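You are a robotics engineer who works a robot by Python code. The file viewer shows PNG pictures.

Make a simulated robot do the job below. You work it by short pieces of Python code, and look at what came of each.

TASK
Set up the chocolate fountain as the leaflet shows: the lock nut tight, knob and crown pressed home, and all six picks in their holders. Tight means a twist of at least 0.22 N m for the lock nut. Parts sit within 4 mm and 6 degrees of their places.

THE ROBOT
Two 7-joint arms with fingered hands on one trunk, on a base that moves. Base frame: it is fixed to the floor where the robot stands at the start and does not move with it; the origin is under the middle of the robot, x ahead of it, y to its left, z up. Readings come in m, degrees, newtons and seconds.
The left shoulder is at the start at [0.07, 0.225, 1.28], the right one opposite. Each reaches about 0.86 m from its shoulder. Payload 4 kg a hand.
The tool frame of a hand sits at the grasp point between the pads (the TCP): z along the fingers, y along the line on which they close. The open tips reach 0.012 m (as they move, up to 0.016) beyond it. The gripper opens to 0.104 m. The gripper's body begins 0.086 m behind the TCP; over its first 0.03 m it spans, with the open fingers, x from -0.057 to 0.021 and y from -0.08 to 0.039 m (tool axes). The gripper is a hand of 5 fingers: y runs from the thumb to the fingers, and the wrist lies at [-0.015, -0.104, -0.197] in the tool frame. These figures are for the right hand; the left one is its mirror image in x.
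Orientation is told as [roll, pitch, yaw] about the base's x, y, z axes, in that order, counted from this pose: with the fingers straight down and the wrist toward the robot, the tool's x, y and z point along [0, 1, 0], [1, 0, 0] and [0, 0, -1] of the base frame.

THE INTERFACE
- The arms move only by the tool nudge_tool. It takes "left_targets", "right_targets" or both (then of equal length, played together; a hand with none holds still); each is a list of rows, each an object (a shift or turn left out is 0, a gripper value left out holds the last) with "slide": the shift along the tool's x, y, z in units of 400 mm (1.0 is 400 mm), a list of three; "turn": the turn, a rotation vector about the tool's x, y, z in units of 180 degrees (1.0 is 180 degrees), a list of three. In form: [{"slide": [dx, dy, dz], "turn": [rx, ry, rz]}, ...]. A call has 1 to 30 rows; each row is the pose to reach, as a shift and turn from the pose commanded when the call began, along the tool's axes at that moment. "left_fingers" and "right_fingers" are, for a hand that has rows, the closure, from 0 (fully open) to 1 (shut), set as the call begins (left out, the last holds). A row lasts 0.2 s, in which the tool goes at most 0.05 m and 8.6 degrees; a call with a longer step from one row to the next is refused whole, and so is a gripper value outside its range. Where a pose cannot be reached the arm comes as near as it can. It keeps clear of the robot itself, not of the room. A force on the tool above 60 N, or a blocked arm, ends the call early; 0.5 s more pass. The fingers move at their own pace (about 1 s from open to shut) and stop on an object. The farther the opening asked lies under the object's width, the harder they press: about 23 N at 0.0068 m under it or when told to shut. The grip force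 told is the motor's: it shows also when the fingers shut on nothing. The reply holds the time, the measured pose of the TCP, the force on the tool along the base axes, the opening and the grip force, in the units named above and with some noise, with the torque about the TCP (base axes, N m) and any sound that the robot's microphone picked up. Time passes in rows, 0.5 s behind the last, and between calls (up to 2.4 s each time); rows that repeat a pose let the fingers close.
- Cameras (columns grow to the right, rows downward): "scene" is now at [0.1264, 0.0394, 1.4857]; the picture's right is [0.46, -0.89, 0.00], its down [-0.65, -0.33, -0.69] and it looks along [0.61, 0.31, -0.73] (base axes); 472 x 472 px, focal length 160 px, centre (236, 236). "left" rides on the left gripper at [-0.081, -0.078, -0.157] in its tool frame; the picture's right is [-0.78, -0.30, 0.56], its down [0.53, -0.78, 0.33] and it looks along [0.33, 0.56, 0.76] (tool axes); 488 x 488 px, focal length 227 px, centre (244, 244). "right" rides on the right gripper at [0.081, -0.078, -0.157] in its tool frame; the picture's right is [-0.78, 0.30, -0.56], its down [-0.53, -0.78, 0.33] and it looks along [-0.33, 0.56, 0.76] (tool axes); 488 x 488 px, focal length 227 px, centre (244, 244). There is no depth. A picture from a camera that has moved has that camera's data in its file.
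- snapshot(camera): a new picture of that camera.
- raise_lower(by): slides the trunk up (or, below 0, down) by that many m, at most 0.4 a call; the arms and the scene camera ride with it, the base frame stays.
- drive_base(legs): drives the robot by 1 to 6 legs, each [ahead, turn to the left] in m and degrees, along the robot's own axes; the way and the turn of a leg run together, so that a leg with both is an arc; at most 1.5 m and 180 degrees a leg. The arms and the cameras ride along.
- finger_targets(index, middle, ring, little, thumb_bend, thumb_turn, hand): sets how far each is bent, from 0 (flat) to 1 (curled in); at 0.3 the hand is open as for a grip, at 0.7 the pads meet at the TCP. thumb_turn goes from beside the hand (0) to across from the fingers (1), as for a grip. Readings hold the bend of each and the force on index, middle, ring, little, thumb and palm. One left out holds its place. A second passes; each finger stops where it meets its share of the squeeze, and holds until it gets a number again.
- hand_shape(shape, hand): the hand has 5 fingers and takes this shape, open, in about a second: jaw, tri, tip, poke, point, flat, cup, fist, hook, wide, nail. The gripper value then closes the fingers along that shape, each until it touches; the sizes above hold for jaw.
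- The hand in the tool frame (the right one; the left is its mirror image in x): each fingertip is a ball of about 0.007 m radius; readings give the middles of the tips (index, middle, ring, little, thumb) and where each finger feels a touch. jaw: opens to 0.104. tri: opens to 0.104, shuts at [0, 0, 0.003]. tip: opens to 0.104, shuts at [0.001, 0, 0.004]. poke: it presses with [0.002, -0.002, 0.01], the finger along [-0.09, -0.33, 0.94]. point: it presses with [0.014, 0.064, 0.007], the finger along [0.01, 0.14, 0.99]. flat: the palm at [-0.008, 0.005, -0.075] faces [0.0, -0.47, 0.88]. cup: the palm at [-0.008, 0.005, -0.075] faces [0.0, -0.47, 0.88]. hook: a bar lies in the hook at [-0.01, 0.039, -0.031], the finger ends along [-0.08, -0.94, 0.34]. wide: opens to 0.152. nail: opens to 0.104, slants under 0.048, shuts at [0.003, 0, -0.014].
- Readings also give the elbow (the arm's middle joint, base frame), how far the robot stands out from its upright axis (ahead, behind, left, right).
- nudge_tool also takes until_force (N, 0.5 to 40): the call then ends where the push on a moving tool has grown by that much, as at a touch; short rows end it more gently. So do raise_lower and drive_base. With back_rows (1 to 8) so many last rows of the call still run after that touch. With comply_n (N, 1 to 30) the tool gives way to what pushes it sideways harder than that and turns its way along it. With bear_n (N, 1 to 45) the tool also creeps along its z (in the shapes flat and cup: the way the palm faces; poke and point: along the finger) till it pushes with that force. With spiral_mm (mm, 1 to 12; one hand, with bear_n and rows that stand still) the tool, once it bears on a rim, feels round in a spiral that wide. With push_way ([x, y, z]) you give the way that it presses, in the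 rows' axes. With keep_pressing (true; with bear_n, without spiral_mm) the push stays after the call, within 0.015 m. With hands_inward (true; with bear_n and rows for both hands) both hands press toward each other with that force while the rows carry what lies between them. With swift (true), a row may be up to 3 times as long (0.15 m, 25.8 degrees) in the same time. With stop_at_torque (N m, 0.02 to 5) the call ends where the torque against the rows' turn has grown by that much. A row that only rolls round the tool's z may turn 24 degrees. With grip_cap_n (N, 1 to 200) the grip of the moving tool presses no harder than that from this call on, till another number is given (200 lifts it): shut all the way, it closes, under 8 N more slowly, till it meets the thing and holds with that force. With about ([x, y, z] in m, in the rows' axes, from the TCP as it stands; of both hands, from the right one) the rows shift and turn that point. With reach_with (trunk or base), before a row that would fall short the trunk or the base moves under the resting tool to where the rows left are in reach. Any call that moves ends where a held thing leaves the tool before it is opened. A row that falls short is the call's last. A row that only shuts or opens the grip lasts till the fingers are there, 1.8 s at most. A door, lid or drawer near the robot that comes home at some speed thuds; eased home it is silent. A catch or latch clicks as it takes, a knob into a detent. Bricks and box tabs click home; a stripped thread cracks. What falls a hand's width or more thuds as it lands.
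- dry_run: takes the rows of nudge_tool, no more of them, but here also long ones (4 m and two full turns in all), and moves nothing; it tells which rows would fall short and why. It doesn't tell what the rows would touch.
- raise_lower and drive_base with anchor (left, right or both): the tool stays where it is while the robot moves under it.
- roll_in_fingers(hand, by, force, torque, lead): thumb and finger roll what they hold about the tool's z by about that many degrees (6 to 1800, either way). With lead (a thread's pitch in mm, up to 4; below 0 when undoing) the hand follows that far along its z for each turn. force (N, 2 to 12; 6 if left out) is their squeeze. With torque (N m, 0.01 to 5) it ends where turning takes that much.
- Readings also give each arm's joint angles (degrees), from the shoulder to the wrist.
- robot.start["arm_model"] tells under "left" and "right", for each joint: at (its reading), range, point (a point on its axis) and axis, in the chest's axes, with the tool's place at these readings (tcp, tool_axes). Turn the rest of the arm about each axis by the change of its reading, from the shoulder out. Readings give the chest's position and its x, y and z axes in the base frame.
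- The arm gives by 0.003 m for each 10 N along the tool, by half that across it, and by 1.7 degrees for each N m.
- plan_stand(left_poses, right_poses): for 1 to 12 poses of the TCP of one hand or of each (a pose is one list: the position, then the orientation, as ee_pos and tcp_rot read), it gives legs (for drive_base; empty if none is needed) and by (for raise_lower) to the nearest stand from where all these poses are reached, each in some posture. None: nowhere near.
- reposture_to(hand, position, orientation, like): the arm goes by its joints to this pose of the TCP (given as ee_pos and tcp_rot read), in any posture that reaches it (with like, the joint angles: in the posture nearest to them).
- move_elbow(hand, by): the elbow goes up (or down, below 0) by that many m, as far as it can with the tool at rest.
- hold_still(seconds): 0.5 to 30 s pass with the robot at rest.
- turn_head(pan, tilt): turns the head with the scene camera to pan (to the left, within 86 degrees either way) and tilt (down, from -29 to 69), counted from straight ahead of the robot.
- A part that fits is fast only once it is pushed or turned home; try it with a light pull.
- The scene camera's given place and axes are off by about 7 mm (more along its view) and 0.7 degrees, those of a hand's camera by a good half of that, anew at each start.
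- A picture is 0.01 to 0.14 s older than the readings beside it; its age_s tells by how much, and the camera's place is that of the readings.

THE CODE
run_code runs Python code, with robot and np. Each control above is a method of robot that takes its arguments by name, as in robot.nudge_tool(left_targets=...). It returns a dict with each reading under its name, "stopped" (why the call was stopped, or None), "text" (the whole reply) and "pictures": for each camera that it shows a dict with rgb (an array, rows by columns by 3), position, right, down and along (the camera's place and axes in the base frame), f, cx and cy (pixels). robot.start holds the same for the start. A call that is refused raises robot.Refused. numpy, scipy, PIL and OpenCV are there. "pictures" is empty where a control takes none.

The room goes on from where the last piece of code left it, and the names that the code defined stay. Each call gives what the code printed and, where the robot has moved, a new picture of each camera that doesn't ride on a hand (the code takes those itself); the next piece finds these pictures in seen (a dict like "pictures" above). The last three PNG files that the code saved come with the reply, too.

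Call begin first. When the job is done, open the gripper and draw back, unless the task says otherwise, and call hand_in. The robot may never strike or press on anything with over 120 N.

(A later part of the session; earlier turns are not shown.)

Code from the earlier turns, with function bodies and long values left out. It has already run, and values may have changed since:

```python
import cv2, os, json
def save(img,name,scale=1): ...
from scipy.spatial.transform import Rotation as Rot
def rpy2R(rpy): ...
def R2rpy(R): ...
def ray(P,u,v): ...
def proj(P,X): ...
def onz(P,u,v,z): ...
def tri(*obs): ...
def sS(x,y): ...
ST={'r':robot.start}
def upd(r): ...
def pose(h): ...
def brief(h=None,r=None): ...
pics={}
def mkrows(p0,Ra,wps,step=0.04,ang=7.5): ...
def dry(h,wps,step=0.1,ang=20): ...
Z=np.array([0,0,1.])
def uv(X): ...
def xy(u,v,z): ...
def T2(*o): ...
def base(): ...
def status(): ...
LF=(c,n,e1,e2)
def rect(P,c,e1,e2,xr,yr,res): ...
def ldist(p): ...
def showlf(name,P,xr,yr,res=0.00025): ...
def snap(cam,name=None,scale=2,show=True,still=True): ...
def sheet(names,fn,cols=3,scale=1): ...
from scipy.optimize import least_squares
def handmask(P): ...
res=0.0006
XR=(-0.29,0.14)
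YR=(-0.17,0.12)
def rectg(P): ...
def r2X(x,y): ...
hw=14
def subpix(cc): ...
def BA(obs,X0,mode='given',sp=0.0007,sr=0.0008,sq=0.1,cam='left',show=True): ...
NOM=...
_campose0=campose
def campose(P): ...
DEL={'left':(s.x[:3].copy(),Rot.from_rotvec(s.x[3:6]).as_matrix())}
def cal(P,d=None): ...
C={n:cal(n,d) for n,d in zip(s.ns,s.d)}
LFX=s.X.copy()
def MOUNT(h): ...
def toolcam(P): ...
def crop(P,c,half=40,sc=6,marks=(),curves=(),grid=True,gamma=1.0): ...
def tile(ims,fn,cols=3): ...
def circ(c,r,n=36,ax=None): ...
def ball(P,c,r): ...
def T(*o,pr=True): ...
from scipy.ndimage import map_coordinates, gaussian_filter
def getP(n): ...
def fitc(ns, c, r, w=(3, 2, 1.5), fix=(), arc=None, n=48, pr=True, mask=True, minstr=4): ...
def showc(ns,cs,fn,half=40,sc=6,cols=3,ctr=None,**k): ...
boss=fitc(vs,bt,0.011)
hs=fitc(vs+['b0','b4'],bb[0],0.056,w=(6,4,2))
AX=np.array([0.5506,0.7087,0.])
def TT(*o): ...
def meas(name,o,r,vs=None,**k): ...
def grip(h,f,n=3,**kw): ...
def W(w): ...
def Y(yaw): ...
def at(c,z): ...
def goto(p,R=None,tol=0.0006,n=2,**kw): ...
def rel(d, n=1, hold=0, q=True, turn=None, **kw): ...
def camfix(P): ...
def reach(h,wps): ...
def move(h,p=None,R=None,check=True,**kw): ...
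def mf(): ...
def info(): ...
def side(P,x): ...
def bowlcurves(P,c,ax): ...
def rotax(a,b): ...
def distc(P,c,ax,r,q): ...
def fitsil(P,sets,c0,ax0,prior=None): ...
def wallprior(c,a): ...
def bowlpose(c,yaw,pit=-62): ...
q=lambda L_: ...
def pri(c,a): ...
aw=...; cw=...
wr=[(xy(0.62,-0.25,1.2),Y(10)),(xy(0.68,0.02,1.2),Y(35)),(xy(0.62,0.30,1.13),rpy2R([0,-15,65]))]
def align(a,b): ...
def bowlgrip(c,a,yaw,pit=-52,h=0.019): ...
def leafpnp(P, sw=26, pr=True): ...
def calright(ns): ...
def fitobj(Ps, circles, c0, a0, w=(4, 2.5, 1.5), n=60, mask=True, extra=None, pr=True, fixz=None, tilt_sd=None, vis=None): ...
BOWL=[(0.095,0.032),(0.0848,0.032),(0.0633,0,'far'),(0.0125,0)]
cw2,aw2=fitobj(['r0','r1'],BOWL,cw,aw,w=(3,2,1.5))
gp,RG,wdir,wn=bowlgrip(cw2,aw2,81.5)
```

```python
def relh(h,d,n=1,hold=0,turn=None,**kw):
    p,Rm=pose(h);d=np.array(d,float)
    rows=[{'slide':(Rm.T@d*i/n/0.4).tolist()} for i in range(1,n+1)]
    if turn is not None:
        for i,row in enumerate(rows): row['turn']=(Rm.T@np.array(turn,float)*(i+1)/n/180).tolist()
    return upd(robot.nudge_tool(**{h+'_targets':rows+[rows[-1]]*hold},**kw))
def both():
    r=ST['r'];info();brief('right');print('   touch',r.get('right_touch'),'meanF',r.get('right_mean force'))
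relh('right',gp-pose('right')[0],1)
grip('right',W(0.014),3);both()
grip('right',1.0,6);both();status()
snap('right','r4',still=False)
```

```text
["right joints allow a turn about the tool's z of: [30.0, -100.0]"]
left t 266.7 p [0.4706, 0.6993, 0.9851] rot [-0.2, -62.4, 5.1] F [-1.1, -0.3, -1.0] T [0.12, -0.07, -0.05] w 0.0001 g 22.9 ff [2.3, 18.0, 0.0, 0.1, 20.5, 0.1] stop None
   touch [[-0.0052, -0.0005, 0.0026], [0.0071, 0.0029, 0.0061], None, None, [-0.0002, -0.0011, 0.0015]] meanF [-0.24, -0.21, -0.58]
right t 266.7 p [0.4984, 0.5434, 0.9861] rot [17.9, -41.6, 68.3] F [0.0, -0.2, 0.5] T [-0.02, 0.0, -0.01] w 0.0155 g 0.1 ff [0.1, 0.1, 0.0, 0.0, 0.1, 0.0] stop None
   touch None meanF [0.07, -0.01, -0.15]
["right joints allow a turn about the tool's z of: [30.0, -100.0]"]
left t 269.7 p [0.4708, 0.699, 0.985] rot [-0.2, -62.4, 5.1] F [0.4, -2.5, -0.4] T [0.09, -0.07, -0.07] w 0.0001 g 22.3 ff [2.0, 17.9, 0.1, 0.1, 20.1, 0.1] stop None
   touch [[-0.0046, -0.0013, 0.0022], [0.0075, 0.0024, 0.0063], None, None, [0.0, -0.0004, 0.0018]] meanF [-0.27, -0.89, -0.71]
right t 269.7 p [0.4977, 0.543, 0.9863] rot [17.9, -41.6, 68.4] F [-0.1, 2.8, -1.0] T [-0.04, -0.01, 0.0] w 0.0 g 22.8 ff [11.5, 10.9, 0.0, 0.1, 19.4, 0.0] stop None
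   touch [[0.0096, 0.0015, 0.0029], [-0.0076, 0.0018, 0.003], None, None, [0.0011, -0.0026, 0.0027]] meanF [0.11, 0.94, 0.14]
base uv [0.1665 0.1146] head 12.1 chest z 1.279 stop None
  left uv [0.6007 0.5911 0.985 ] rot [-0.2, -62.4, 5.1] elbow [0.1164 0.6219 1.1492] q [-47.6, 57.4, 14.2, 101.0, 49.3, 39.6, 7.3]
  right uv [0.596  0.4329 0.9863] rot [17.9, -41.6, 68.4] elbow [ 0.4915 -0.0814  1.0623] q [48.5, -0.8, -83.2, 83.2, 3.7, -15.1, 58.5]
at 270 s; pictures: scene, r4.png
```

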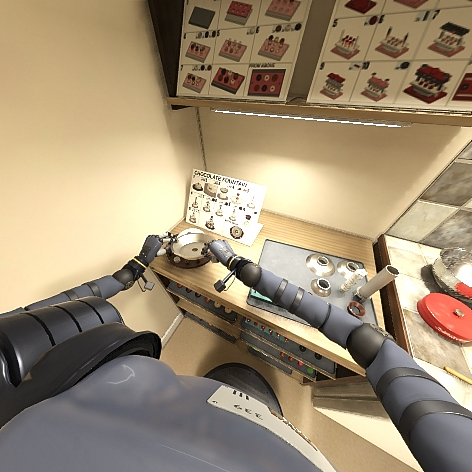

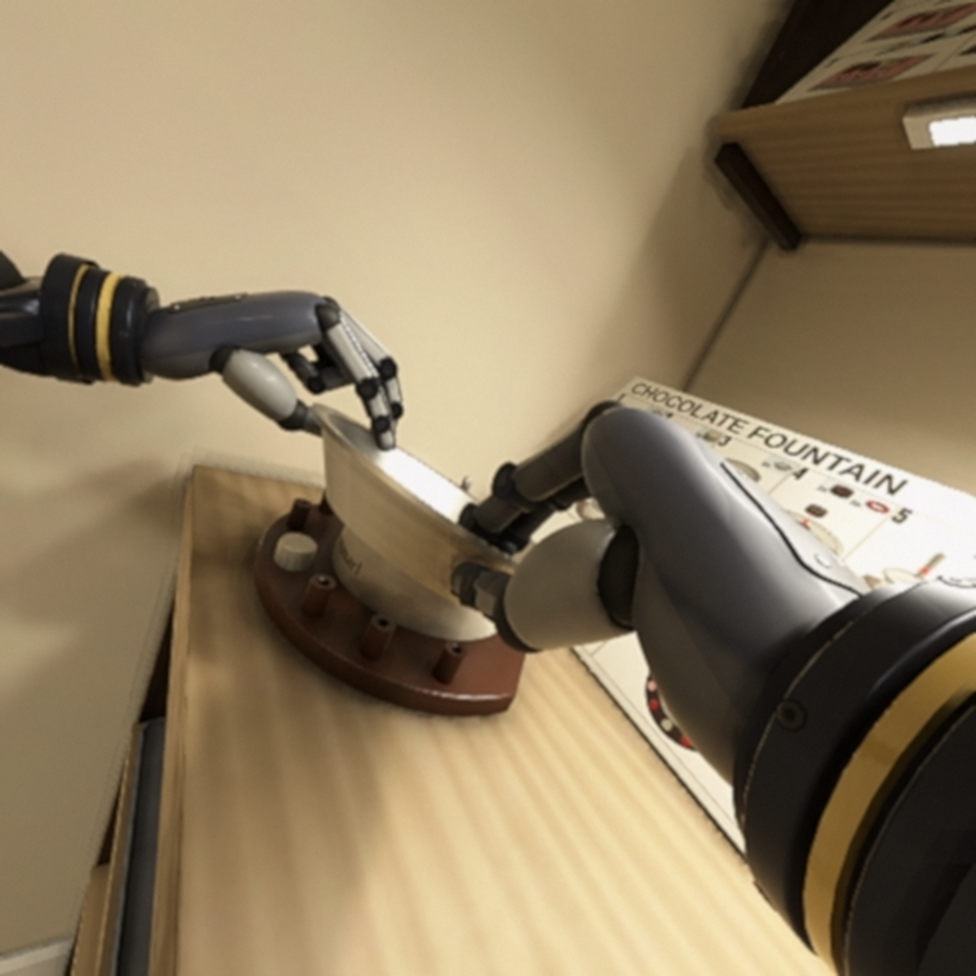

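```python
def rigid(d,Rd,ctr,n):
    rv=Rot.from_matrix(Rd).as_rotvec();a={}
    for h in ('left','right'):
        p,Rm=pose(h);rows=[]
        for i in range(1,n+1):
            Ri=Rot.from_rotvec(rv*i/n).as_matrix();pi=ctr+Ri@(p-ctr)+np.array(d)*i/n
            rows.append({'slide':(Rm.T@(pi-p)/0.4).tolist(),'turn':(Rm.T@rv*i/n/np.pi).tolist()})
        a[h+'_targets']=rows
    t=robot.dry_run(**a)['text'];assert t.startswith('every row'),t
    return upd(robot.nudge_tool(**a))
rigid(xy(-0.005,-0.008,0.055),np.eye(3),cw2,14);both()
cc=cw2+xy(-0.005,-0.008,0.055)
rigid([0,0,0.005],align(aw2,Z),cc,14);both();status()
cc=cc+[0,0,0.005]
snap('right','r5',show=False);snap('left','w8',show=False,still=False)
tile([crop(cal('r5'),(220,280),100,3,curves=bowlcurves(cal('r5'),cc,Z)),crop(cal('w8'),(350,230),150,2,curves=bowlcurves(cal('w8'),cc,Z))],'t1.png',2)
```

```text
["right joints allow a turn about the tool's z of: [40.0, -120.0]"]
left t 273.0 p [0.4674, 0.6926, 1.0401] rot [-0.3, -62.4, 5.2] F [-0.9, -1.3, -0.9] T [0.07, -0.1, -0.07] w 0.0001 g 23.1 ff [3.1, 17.3, 0.1, 0.0, 18.9, 0.1] stop None
   touch [[-0.0059, 0.0001, 0.0021], [0.0072, 0.0033, 0.0078], None, None, [-0.0005, 0.0005, 0.002]] meanF None
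right t 273.0 p [0.496, 0.5345, 1.0409] rot [18.0, -41.4, 68.0] F [-0.3, 1.5, -2.6] T [-0.14, 0.12, -0.11] w 0.0 g 23.1 ff [20.3, 7.9, 0.0, 0.0, 26.0, 0.0] stop None
   touch [[0.0133, 0.0018, 0.0027], [-0.0068, -0.0011, 0.0022], None, None, [0.0038, -0.003, 0.0038]] meanF None
["right joints allow a turn about the tool's z of: [30.0, -140.0]"]
left t 276.2 p [0.4601, 0.6866, 1.0457] rot [23.1, -76.4, -16.4] F [-0.4, 1.9, -0.5] T [0.08, -0.07, 0.03] w 0.0001 g 23.0 ff [5.9, 16.9, 0.0, 0.0, 17.8, 0.0] stop None
   touch [[-0.0057, 0.0017, -0.0001], [0.0068, 0.0036, 0.0063], None, None, [0.0002, 0.0008, 0.0019]] meanF None
right t 276.2 p [0.4889, 0.5299, 1.0349] rot [0.2, -52.0, 81.4] F [0.3, -1.4, -1.3] T [-0.08, 0.12, 0.02] w 0.0 g 23.3 ff [11.6, 9.1, 0.0, 0.1, 23.5, 0.0] stop None
   touch [[0.0082, 0.0021, 0.0023], [-0.0089, 0.0002, 0.0018], None, None, [0.0003, -0.0024, 0.0038]] meanF None
base uv [0.1665 0.1146] head 12.0 chest z 1.2771 stop None
  left uv [0.5877 0.5811 1.0457] rot [23.1, -76.4, -16.4] elbow [0.0947 0.5985 1.1229] q [-46.6, 50.4, 18.6, 104.0, 41.9, 48.6, 5.4]
  right uv [0.5847 0.4218 1.0349] rot [0.2, -52.0, 81.4] elbow [ 0.4713 -0.0969  1.0403] q [43.8, 1.7, -78.6, 92.7, -10.7, -16.3, 53.6]
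at 277 s; pictures: scene, t1.png
```

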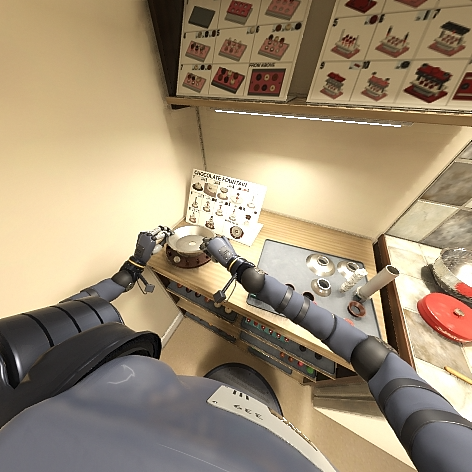

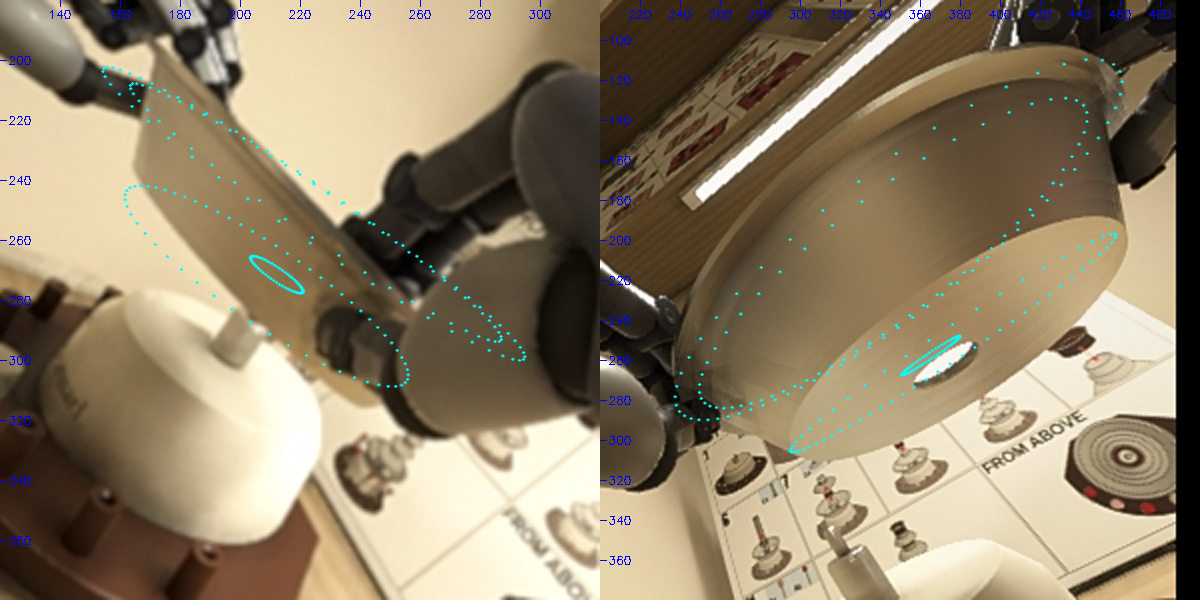

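```python
UND=[(0.0656,-0.0025),(0.0125,-0.0025),(0.095,0.032,'near')]
P=cal('w8')
q2=lambda L_:[(200+(a-600)/2,80+b/2) for a,b in L_]
sets=[((0.0656,-0.0025),q2([(790,452),(812,459),(880,444),(960,408),(1040,350),(1110,282),(1127,240),(1100,217),(1040,226),(950,278),(870,345),(810,410)])),((0.095,0.032),q2([(675,345),(690,270),(750,195),(850,115),(950,65),(1040,45)]))]
cw3,aw3=fitsil(P,sets,cc,[0.25,0,1],lambda c,a:(proj(P,c-0.0025*a)-q2([(945,364)])[0])*2)
print(cw3,aw3)
cw3,aw3=fitobj(['w8'],UND,cw3,aw3,w=(2.5,1.5))
for h in ('left','right'):
    p,Rm=pose(h);d=p+Rm@[0,-0.0005,0.0035]-cw3;print(h,'pinch h',d@aw3,'r',np.linalg.norm(d-(d@aw3)*aw3),'tool',Rm.T@(cw3-p),Rm.T@aw3)
tile([crop(cal('r5'),(220,280),100,3,curves=bowlcurves(cal('r5'),cw3,aw3)),crop(cal('w8'),(350,230),150,2,curves=bowlcurves(cal('w8'),cw3,aw3))],'t1.png',2)
print(uv(cw3),uv(aw3),np.degrees(np.arccos(aw3[2])));both()
```

```text
[ 1.5  2.   0.7 -1.6 -1.  -1.3  1.6  2.2 -1.1  1.3  4.6  5.3  2.1 -5.9 -5.1 -2.3  0.9  3.3  0.4  2.7]
[0.4922 0.6087 1.0096] [0.2077 0.0296 0.9777]
c [0.4933 0.6088 1.0095] a [0.2434 0.0266 0.9696] n 113 med 0.28
left pinch h 0.028668826938030214 r 0.08610790112270289 tool [-0.0838 -0.0227  0.0303] [0.0885 0.9956 0.0305]
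right pinch h 0.0190422629938144 r 0.07747753824761577 tool [0.0076 0.0283 0.0775] [-0.2345  0.8041 -0.5463]
[0.6047 0.4982 1.0095] [ 0.2438 -0.0224  0.9696] 14.170406859606503
[]
left t 276.7 p [0.4601, 0.6866, 1.0457] rot [22.9, -76.5, -16.2] F [-0.3, 2.8, -1.0] T [0.04, -0.09, 0.05] w 0.0001 g 22.9 ff [5.9, 16.8, 0.1, 0.0, 17.8, 0.0] stop None
   touch [[-0.0057, 0.0015, 0.0], [0.0071, 0.0045, 0.0069], None, None, [0.0003, 0.0018, 0.0018]] meanF [0.01, 2.58, -0.88]
right t 276.7 p [0.489, 0.53, 1.0348] rot [0.2, -52.1, 81.2] F [-0.3, -1.8, -1.3] T [-0.05, 0.05, 0.02] w 0.0 g 23.2 ff [11.5, 9.0, 0.0, 0.0, 23.6, 0.0] stop None
   touch [[0.0085, 0.0026, 0.0026], [-0.0097, 0.0003, 0.0018], None, None, [-0.0009, -0.003, 0.0043]] meanF [0.27, -2.9, -1.76]
at 277 s; pictures: t1.png
```

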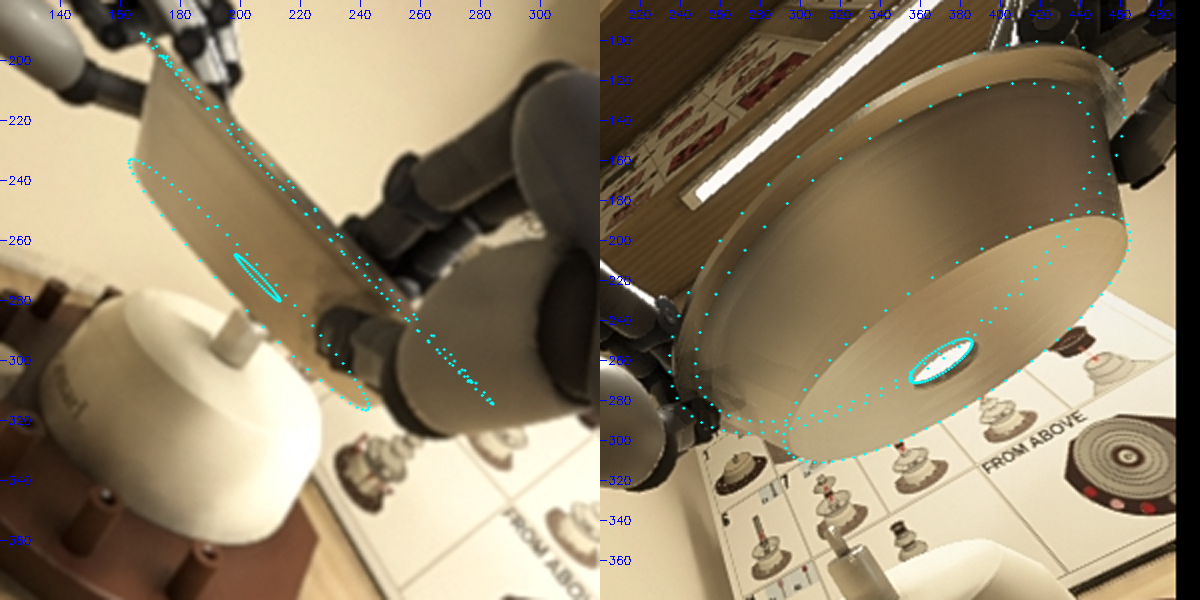

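```python
def bowlfit(name,c0,a0):
    P=snap('left',name,show=False)
    c,a=fitobj([name],UND,c0,a0,w=(5,3,2,1.5))
    print('hole-axis',((c-AX)[:2]*1000).round(1),'z',c[2],'tilt',np.degrees(np.arccos(a[2])))
    save(crop(cal(name),(350,250),120,4,curves=bowlcurves(cal(name),c,a)+[proj(cal(name),circ(*boss)),proj(cal(name),circ(*sh_))]),'t1.png')
    return c,a
sh_=(at(AX,0.9745),0.0036)
d=at(AX,1.008)-cw3;Rd=Rot.from_euler('z',6,degrees=True).as_matrix()
print('lowest bottom edge',1.008-0.0025-0.0656*0.245)
rigid(d,Rd,cw3,20);both();status()
cw4,aw4=bowlfit('w9',cw3+d,Rd@aw3)
```

```text
lowest bottom edge 0.9894280000000001
["right joints allow a turn about the tool's z of: [0.0, -10.0]"]
left t 281.2 p [0.5109, 0.7829, 1.0423] rot [22.8, -76.8, -10.3] F [-0.4, 0.9, 0.1] T [0.09, -0.05, 0.03] w 0.0001 g 23.2 ff [7.9, 19.2, 0.0, 0.1, 18.3, 0.1] stop None
   touch [[-0.0064, 0.0018, 0.0017], [0.0071, 0.0039, 0.0059], None, None, [0.0011, 0.001, 0.0016]] meanF None
right t 281.2 p [0.5561, 0.6301, 1.0354] rot [0.0, -51.9, 87.2] F [1.0, -1.2, -1.5] T [-0.09, 0.11, -0.04] w 0.0 g 22.9 ff [13.4, 9.0, 0.0, 0.1, 23.6, 0.0] stop None
   touch [[0.0082, 0.0025, 0.0023], [-0.0074, 0.0001, 0.0016], None, None, [-0.0011, -0.0032, 0.0039]] meanF None
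base uv [0.1665 0.1146] head 12.0 chest z 1.2771 stop None
  left uv [0.6567 0.6653 1.0423] rot [22.8, -76.8, -10.3] elbow [0.166  0.6153 1.1037] q [-27.6, 55.2, 10.7, 86.2, 43.2, 46.9, 10.5]
  right uv [0.6706 0.5066 1.0354] rot [0.0, -51.9, 87.2] elbow [0.5048 0.0105 1.1145] q [57.7, -16.5, -81.3, 52.7, -3.3, 7.8, 57.6]
c [0.5524 0.7086 1.0086] a [0.2393 0.0626 0.9689] n 94 med 0.12
hole-axis [ 1.8 -0.1] z 1.0085736532189682 tilt 14.32077753471142
at 282 s; pictures: scene, t1.png
```

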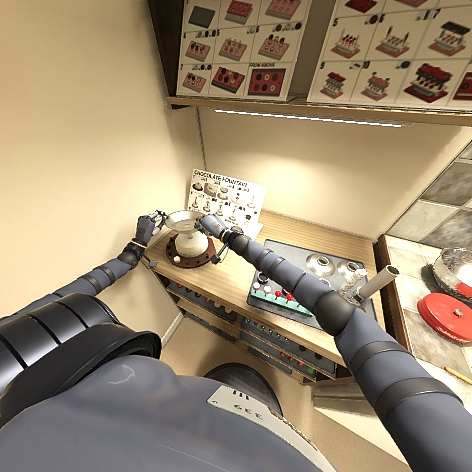

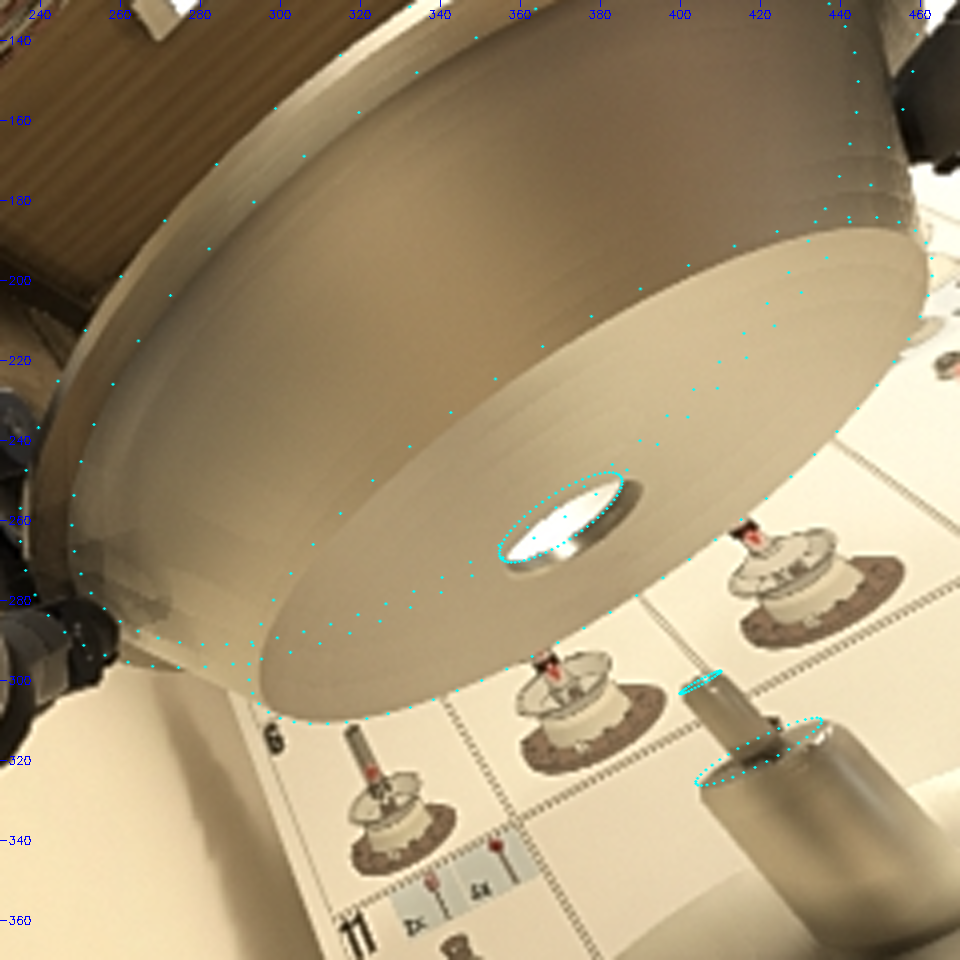

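```python
snap('right','r6',show=False,still=False)
for rb in (0.063,0.064,0.065,0.0656):
    UN=[(rb,-0.003),(0.0127,-0.003),(0.0127,0,'far'),(0.095,0.032,'near')]
    print(rb,end=' ');c_,a_=fitobj(['w9'],UN,cw4,aw4,w=(5,3,2,1.5))
def cv2_(P,c,a,rb): return [proj(P,circ(c+h*a,r,60,a)) for r,h in [(0.095,0.032),(rb,-0.003),(0.0127,-0.003)]]+[proj(P,circ(*boss)),proj(P,circ(*sh_)),proj(P,circ(*hs))]
UN=[(0.064,-0.003),(0.0127,-0.003),(0.0127,0,'far'),(0.095,0.032,'near')]
c_,a_=fitobj(['w9'],UN,cw4,aw4,w=(5,3,2,1.5))
save(crop(cal('w9'),(350,220),130,4,curves=cv2_(cal('w9'),c_,a_,0.064)),'t1.png')
save(crop(cal('r6'),(200,270),90,5,curves=cv2_(cal('r6'),c_,a_,0.064)),'t2.png')
```

```text
0.063 c [0.553  0.708  1.0088] a [0.2446 0.0562 0.968 ] n 153 med 0.36
0.064 c [0.5525 0.7082 1.0088] a [0.2362 0.0565 0.9701] n 156 med 0.33
0.065 c [0.553  0.7086 1.009 ] a [0.2407 0.0611 0.9687] n 126 med 0.18
0.0656 c [0.553  0.7085 1.009 ] a [0.2386 0.0615 0.9692] n 126 med 0.21
c [0.5525 0.7082 1.0088] a [0.2362 0.0565 0.9701] n 156 med 0.33
at 282 s; pictures: t1.png, t2.png
```

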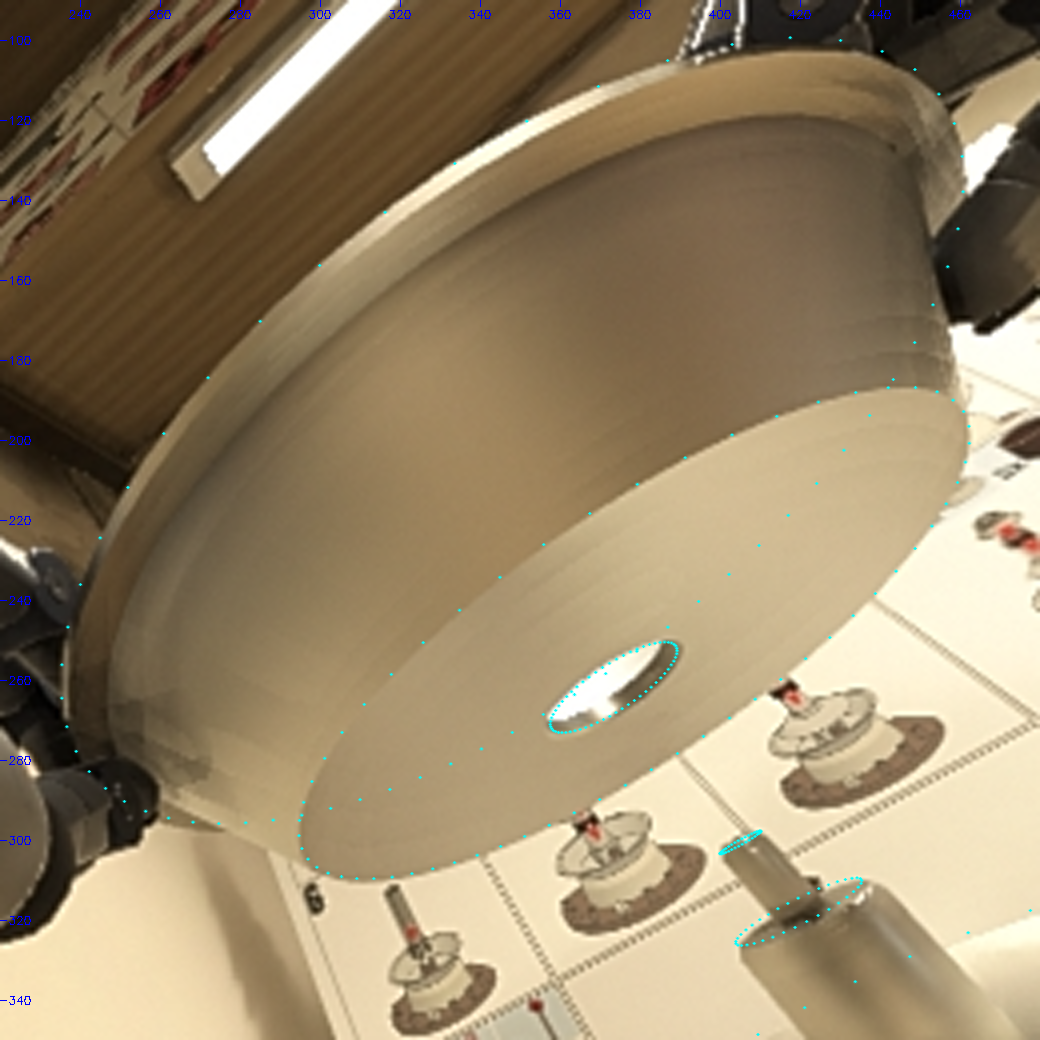

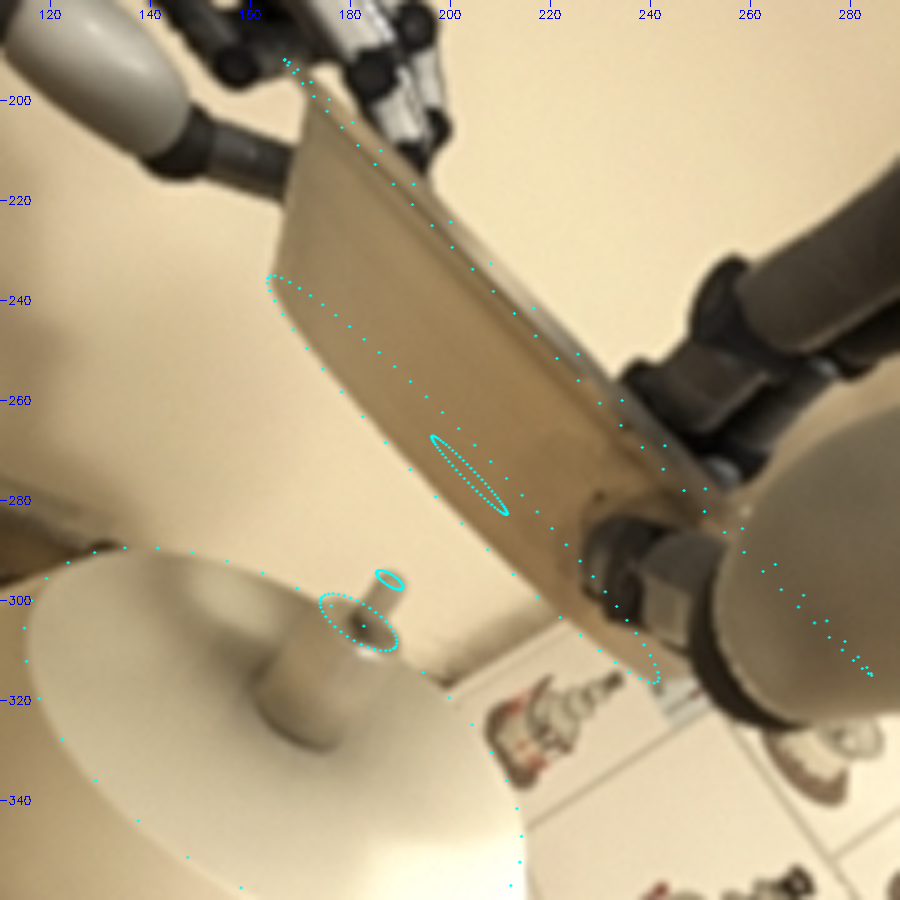

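```python
UND=UN
def bowlfit(name,c0,a0):
    P=snap('left',name,show=False)
    c,a=fitobj([name],UND,c0,a0,w=(4,2.5,1.5))
    print('hole-axis',((c-0.002*a-AX)[:2]*1000).round(1),'z',c[2],'tilt',np.degrees(np.arccos(a[2])))
    Q=cal(name);hq=proj(Q,c)
    tile([crop(Q,(350,230),120,3,curves=cv2_(Q,c,a,0.064)),crop(Q,hq+[5,10],36,10)],'t1.png',2)
    return c,a
d=np.array([-0.001,0.0005,-0.039])
rigid(d,np.eye(3),c_,14);both()
c_,a_=bowlfit('w10',c_+d,a_)
```

```text
["right joints allow a turn about the tool's z of: [0.0, 0.0]"]
left t 285.9 p [0.5093, 0.7834, 1.0039] rot [22.7, -76.6, -10.2] F [0.2, 1.8, -1.3] T [0.03, -0.06, 0.0] w 0.0001 g 23.2 ff [8.4, 20.5, 0.1, 0.0, 18.4, 0.0] stop None
   touch [[-0.0067, 0.0002, 0.0015], [0.0068, 0.0024, 0.0054], None, None, [0.0015, -0.0002, 0.0018]] meanF None
right t 285.9 p [0.5528, 0.6316, 0.9971] rot [-0.4, -52.1, 87.8] F [0.9, -1.1, -1.0] T [-0.12, 0.07, -0.04] w 0.0013 g 22.7 ff [13.1, 8.7, 0.0, 0.0, 23.3, 0.0] stop None
   touch [[0.0091, 0.002, 0.0021], [-0.012, 0.0005, 0.0019], None, None, [-0.0018, -0.0032, 0.0036]] meanF None
c [0.5505 0.7073 0.9703] a [0.2409 0.077  0.9675] n 144 med 0.27
hole-axis [-0.6 -1.5] z 0.970250427556036 tilt 14.65130198197898
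at 286 s; pictures: scene, t1.png
```

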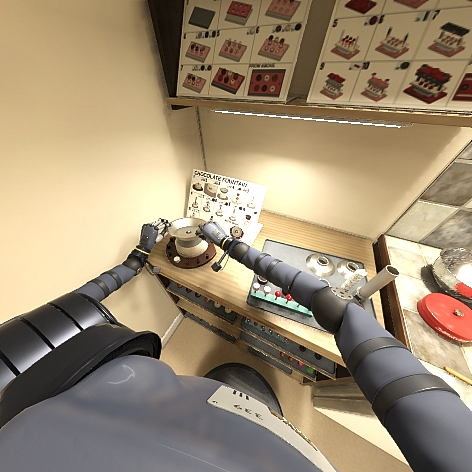

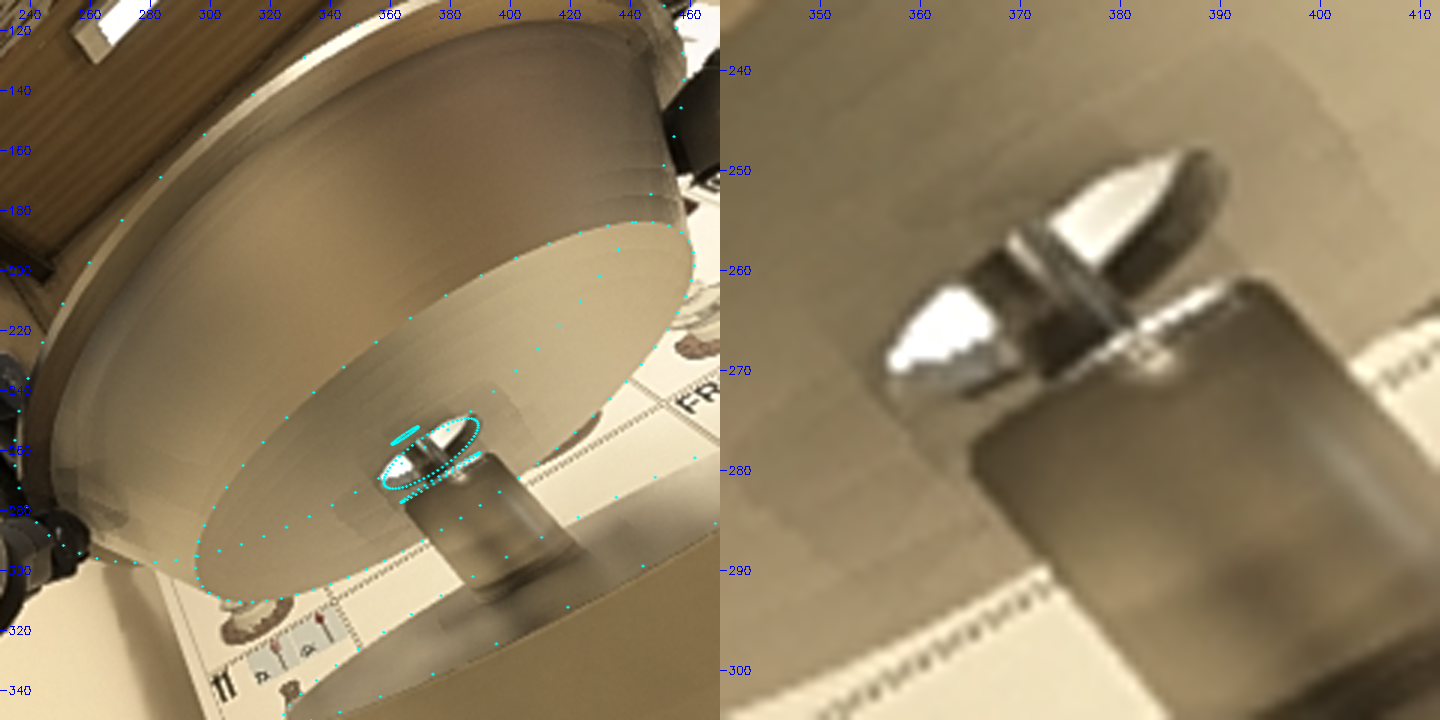

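```python
def F2():
    r=upd(robot.hold_still(seconds=0.5));return np.array(r['left_mean force']),np.array(r['right_mean force'])
d=np.array([0.0008,0.0008,-0.007]);rigid(d,np.eye(3),c_,4);print(F2())
c_,a_=bowlfit('w11',c_+d,a_)
d=np.array([0,0,-0.005]);rigid(d,np.eye(3),c_,3);print(F2())
c_,a_=bowlfit('w12',c_+d,a_);both()
```

```text
Traceback (most recent call last):
  File "code61", line 4, in <module>
    d=np.array([0.0008,0.0008,-0.007]);rigid(d,np.eye(3),c_,4);print(F2())
                                       ~~~~~^^^^^^^^^^^^^^^^^^
  File "code56", line 10, in rigid
    t=robot.dry_run(**a)['text'];assert t.startswith('every row'),t
                                        ~~~~~~~~~~~~^^^^^^^^^^^^^
AssertionError: right hand would fall short: row 2, 3, 4 (row 2: the arm would meet the robot's body; short by 0.003 m and 0.0 degrees; the last pose is in reach with the trunk moved by -0.05 m; with reach_with the robot looks for a place from which the rows are in reach)
left fingertips at the last pose, as now bent (base frame): [[0.515, 0.778, 0.999], [0.512, 0.795, 1.003], [0.441, 0.795, 1.01], [0.433, 0.806, 1.012], [0.51, 0.787, 0.994]]
right fingertips at the last pose, as now bent (base frame): [[0.546, 0.639, 0.993], [0.565, 0.636, 0.992], [0.575, 0.576, 1.028], [0.587, 0.571, 1.03], [0.554, 0.629, 0.984]]
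at 286 s; pictures: scene
```

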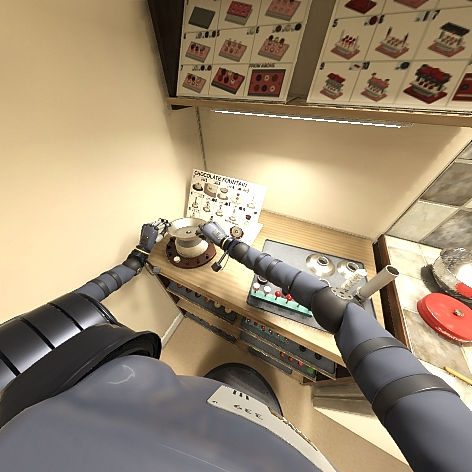

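```python
rigid([0,0,0.003],np.eye(3),c_,2)
r=upd(robot.raise_lower(by=-0.05,anchor='both'));both();status()
c_,a_=bowlfit('w11',c_+[0,0,0.003],a_)
```

```text
[]
left t 288.7 p [0.5095, 0.7842, 1.009] rot [22.7, -76.5, -10.2] F [-1.1, 3.1, -0.5] T [0.05, -0.03, 0.09] w 0.0001 g 22.9 ff [8.8, 23.7, 0.0, 0.0, 19.7, 0.1] stop None
   touch [[-0.0058, 0.001, 0.0014], [0.006, 0.0026, 0.0053], None, None, [0.0013, 0.0003, 0.0027]] meanF None
right t 288.7 p [0.5528, 0.6302, 1.0015] rot [-0.4, -52.0, 87.9] F [1.2, -2.3, -2.0] T [-0.12, 0.06, -0.02] w 0.0003 g 23.1 ff [13.6, 9.0, 0.0, 0.0, 24.9, 0.1] stop None
   touch [[0.0077, 0.0016, 0.0016], [-0.0115, 0.0, 0.0027], None, None, [-0.002, -0.0029, 0.0037]] meanF None
base uv [0.1665 0.1146] head 12.0 chest z 1.2305 stop None
  left uv [0.6556 0.6669 1.009 ] rot [22.7, -76.5, -10.2] elbow [0.1616 0.618  1.0643] q [-30.0, 56.4, 13.0, 88.4, 45.2, 45.8, 9.7]
  right uv [0.6673 0.5073 1.0015] rot [-0.4, -52.0, 87.9] elbow [0.521  0.0036 1.0977] q [64.4, -15.6, -90.5, 54.7, 44.8, 8.4, 20.6]
c [0.5513 0.7079 0.9736] a [0.2269 0.0705 0.9714] n 144 med 0.37
hole-axis [ 0.2 -1. ] z 0.9735510435701479 tilt 13.745520990660012
at 289 s; pictures: scene, t1.png
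```

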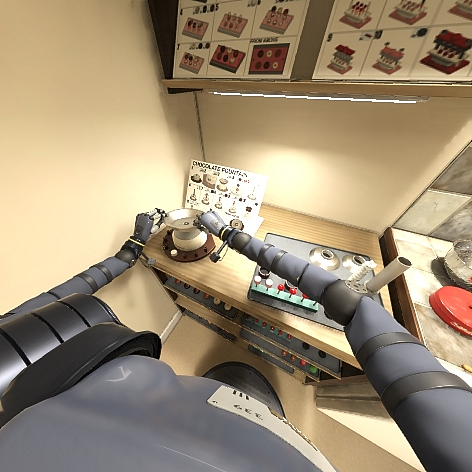

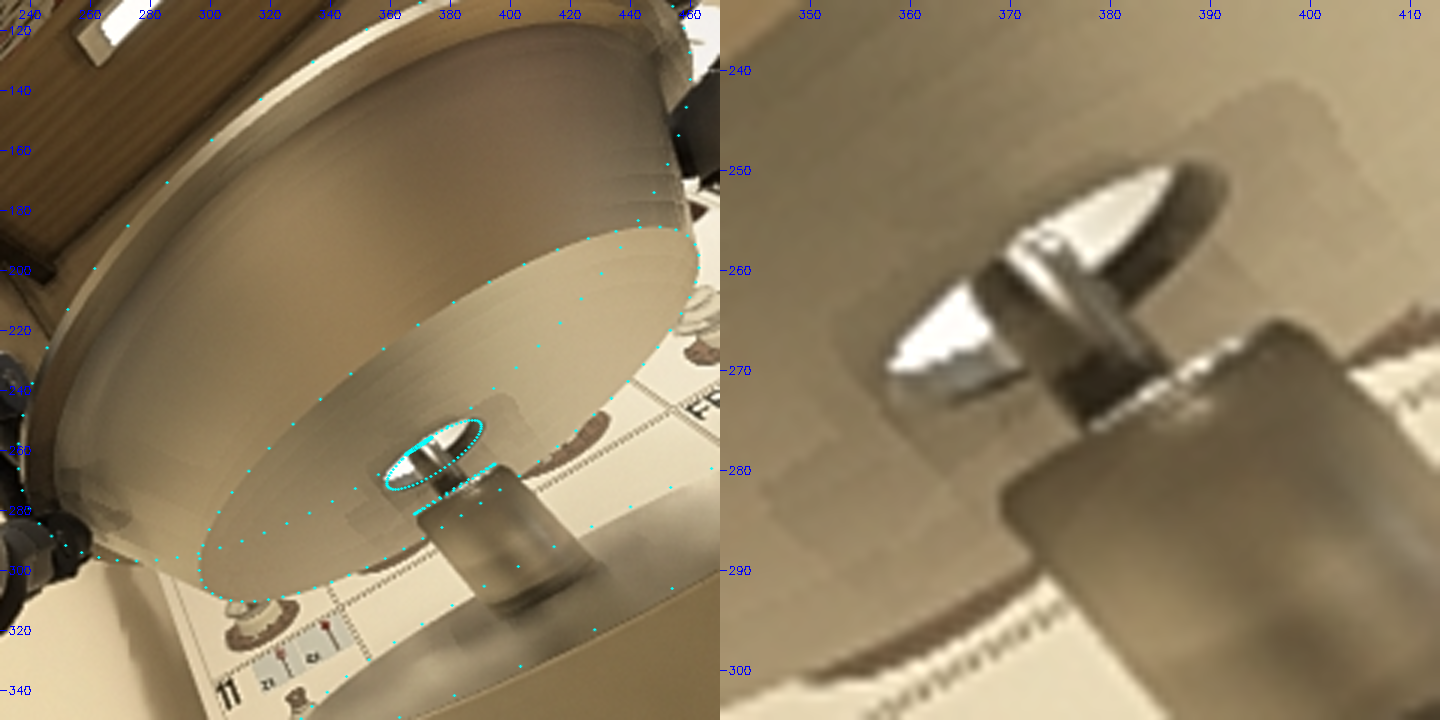

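```python
d=np.array([0.0003,0.0008,-0.010]);rigid(d,np.eye(3),c_,5);print(F2())
c_,a_=bowlfit('w12',c_+d,a_)
d=np.array([0,0,-0.004]);rigid(d,np.eye(3),c_,3);print(F2())
c_,a_=bowlfit('w13',c_+d,a_);both()
```

```text
(array([-0.41,  1.13, -0.79]), array([ 0.4 , -1.15, -1.75]))
c [0.553  0.7084 0.9632] a [0.2357 0.0725 0.9691] n 127 med 0.30
hole-axis [ 1.9 -0.5] z 0.9632325634417577 tilt 14.279070661394861
(array([-1.06,  1.81, -0.31]), array([ 0.05, -1.51, -1.76]))
c [0.5519 0.708  0.958 ] a [0.2468 0.0755 0.9661] n 125 med 0.24
hole-axis [ 0.8 -0.9] z 0.9579837235822444 tilt 14.957602142083104
[]
left t 293.6 p [0.5107, 0.7833, 0.9928] rot [22.6, -76.6, -10.1] F [-1.5, 1.3, -0.4] T [0.04, -0.03, 0.03] w 0.0001 g 22.8 ff [7.2, 20.9, 0.0, 0.1, 18.6, 0.0] stop None
   touch [[-0.0058, 0.002, 0.0002], [0.0058, 0.0032, 0.0045], None, None, [0.0015, 0.0002, 0.0028]] meanF [-1.27, 1.29, -0.76]
right t 293.6 p [0.5538, 0.6317, 0.9857] rot [-0.5, -52.2, 87.8] F [0.3, -0.9, -1.9] T [-0.09, 0.09, -0.05] w 0.0008 g 23.0 ff [14.2, 8.5, 0.0, 0.1, 24.3, 0.0] stop None
   touch [[0.0067, 0.0017, 0.0018], [-0.0126, -0.0005, 0.0014], None, None, [-0.0037, -0.003, 0.0043]] meanF [-0.47, -1.16, -1.8]
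at 294 s; pictures: scene, t1.png
```

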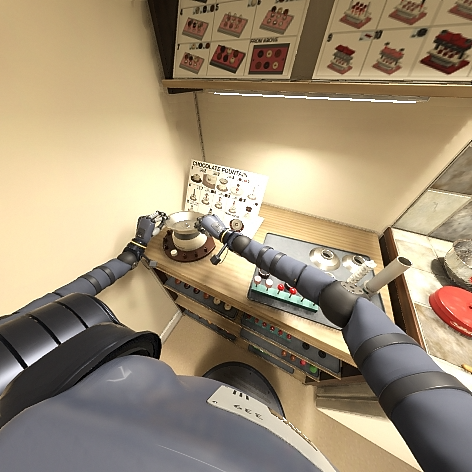

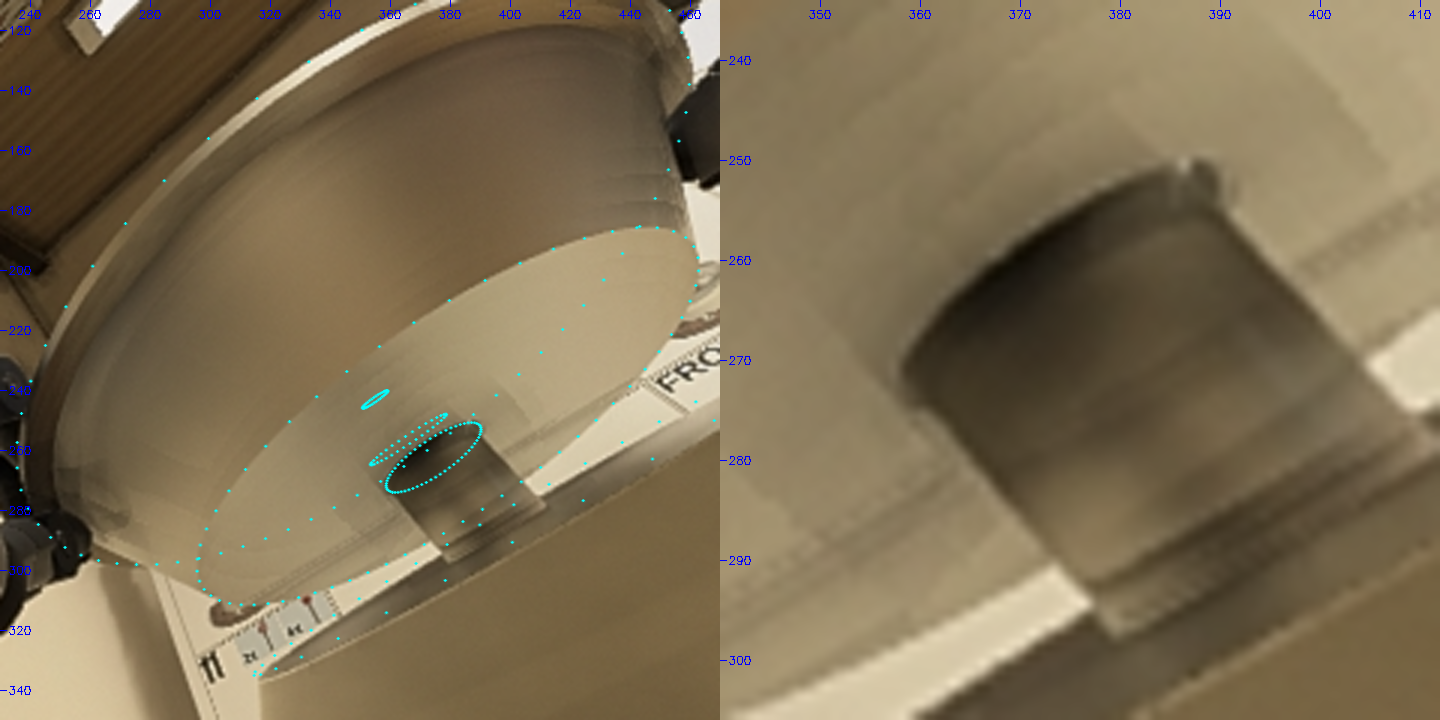

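```python
def two(dl,dr,n=3):
    a={}
    for h,d in (('left',dl),('right',dr)):
        p,Rm=pose(h);a[h+'_targets']=[{'slide':(Rm.T@np.array(d)*i/n/0.4).tolist()} for i in range(1,n+1)]
    t=robot.dry_run(**a)['text'];assert t.startswith('every row'),t
    return upd(robot.nudge_tool(**a))
Rd=align(a_,Z);cf=np.array([c_[0]-0.0007,c_[1],0.9385])
dd={}
for h in ('left','right'):
    p,Rm=pose(h);pp=p+Rm@[0,0,0.0035];dd[h]=cf+Rd@(pp-c_)-pp;print(h,dd[h])
for i in range(4):
    two(dd['left']/4,dd['right']/4);fl,fr=F2();print(fl,fr,ST['r']['left_finger forces'],ST['r']['right_finger forces'])
    if max(np.linalg.norm(fl),np.linalg.norm(fr))>7: break
P=snap('left','w14');both();status()
```

```text
left [-0.0087 -0.0024 -0.0242]
right [-0.0064 -0.0017 -0.0254]
[ 0.3   1.81 -0.94] [ 1.14 -0.58 -2.24] [6.6, 17.9, 0.0, 0.0, 17.2, 0.0] [13.6, 8.8, 0.0, 0.1, 23.7, 0.1]
[ 0.19  1.01 -0.53] [ 2.96  0.88 -1.16] [6.0, 18.4, 0.1, 0.1, 18.3, 0.1] [14.1, 10.0, 0.0, 0.0, 23.6, 0.1]
[ 0.43  1.83 -0.28] [ 2.49  0.03 -0.81] [5.5, 19.6, 0.1, 0.0, 19.1, 0.1] [14.9, 9.9, 0.0, 0.0, 24.4, 0.0]
[1.11 1.76 0.69] [ 2.43  1.3  -0.29] [5.5, 19.8, 0.1, 0.0, 19.2, 0.0] [12.2, 12.5, 0.1, 0.1, 23.6, 0.0]
[]
left t 300.6 p [0.5021, 0.7828, 0.9704] rot [23.4, -76.8, -10.7] F [0.8, 2.2, 0.4] T [0.14, -0.12, 0.07] w 0.0001 g 23.0 ff [5.4, 19.5, 0.0, 0.0, 19.2, 0.0] stop None
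   touch [[-0.0061, 0.0, 0.0039], [0.0083, 0.0039, 0.0091], None, None, [0.0003, -0.0012, 0.0028]] meanF [0.76, 1.45, 0.45]
right t 300.6 p [0.547, 0.6298, 0.9606] rot [-0.1, -52.3, 87.4] F [2.3, 0.4, -1.1] T [-0.04, -0.04, -0.05] w 0.0001 g 23.0 ff [11.7, 10.5, 0.1, 0.0, 22.6, 0.1] stop None
   touch [[0.0083, 0.0003, 0.0023], [-0.0075, 0.001, 0.0023], None, None, [-0.0021, -0.0021, 0.0027]] meanF [1.77, -0.21, -0.74]
base uv [0.1664 0.1146] head 12.1 chest z 1.2302 stop None
  left uv [0.6481 0.667  0.9704] rot [23.4, -76.8, -10.7] elbow [0.1633 0.6116 1.0488] q [-26.5, 53.9, 7.4, 82.6, 42.0, 51.0, 10.6]
  right uv [0.6616 0.5081 0.9606] rot [-0.1, -52.3, 87.4] elbow [0.5091 0.0133 1.0769] q [60.4, -17.0, -92.2, 50.2, 43.2, 12.7, 19.8]
at 301 s; pictures: scene, w14.png
```

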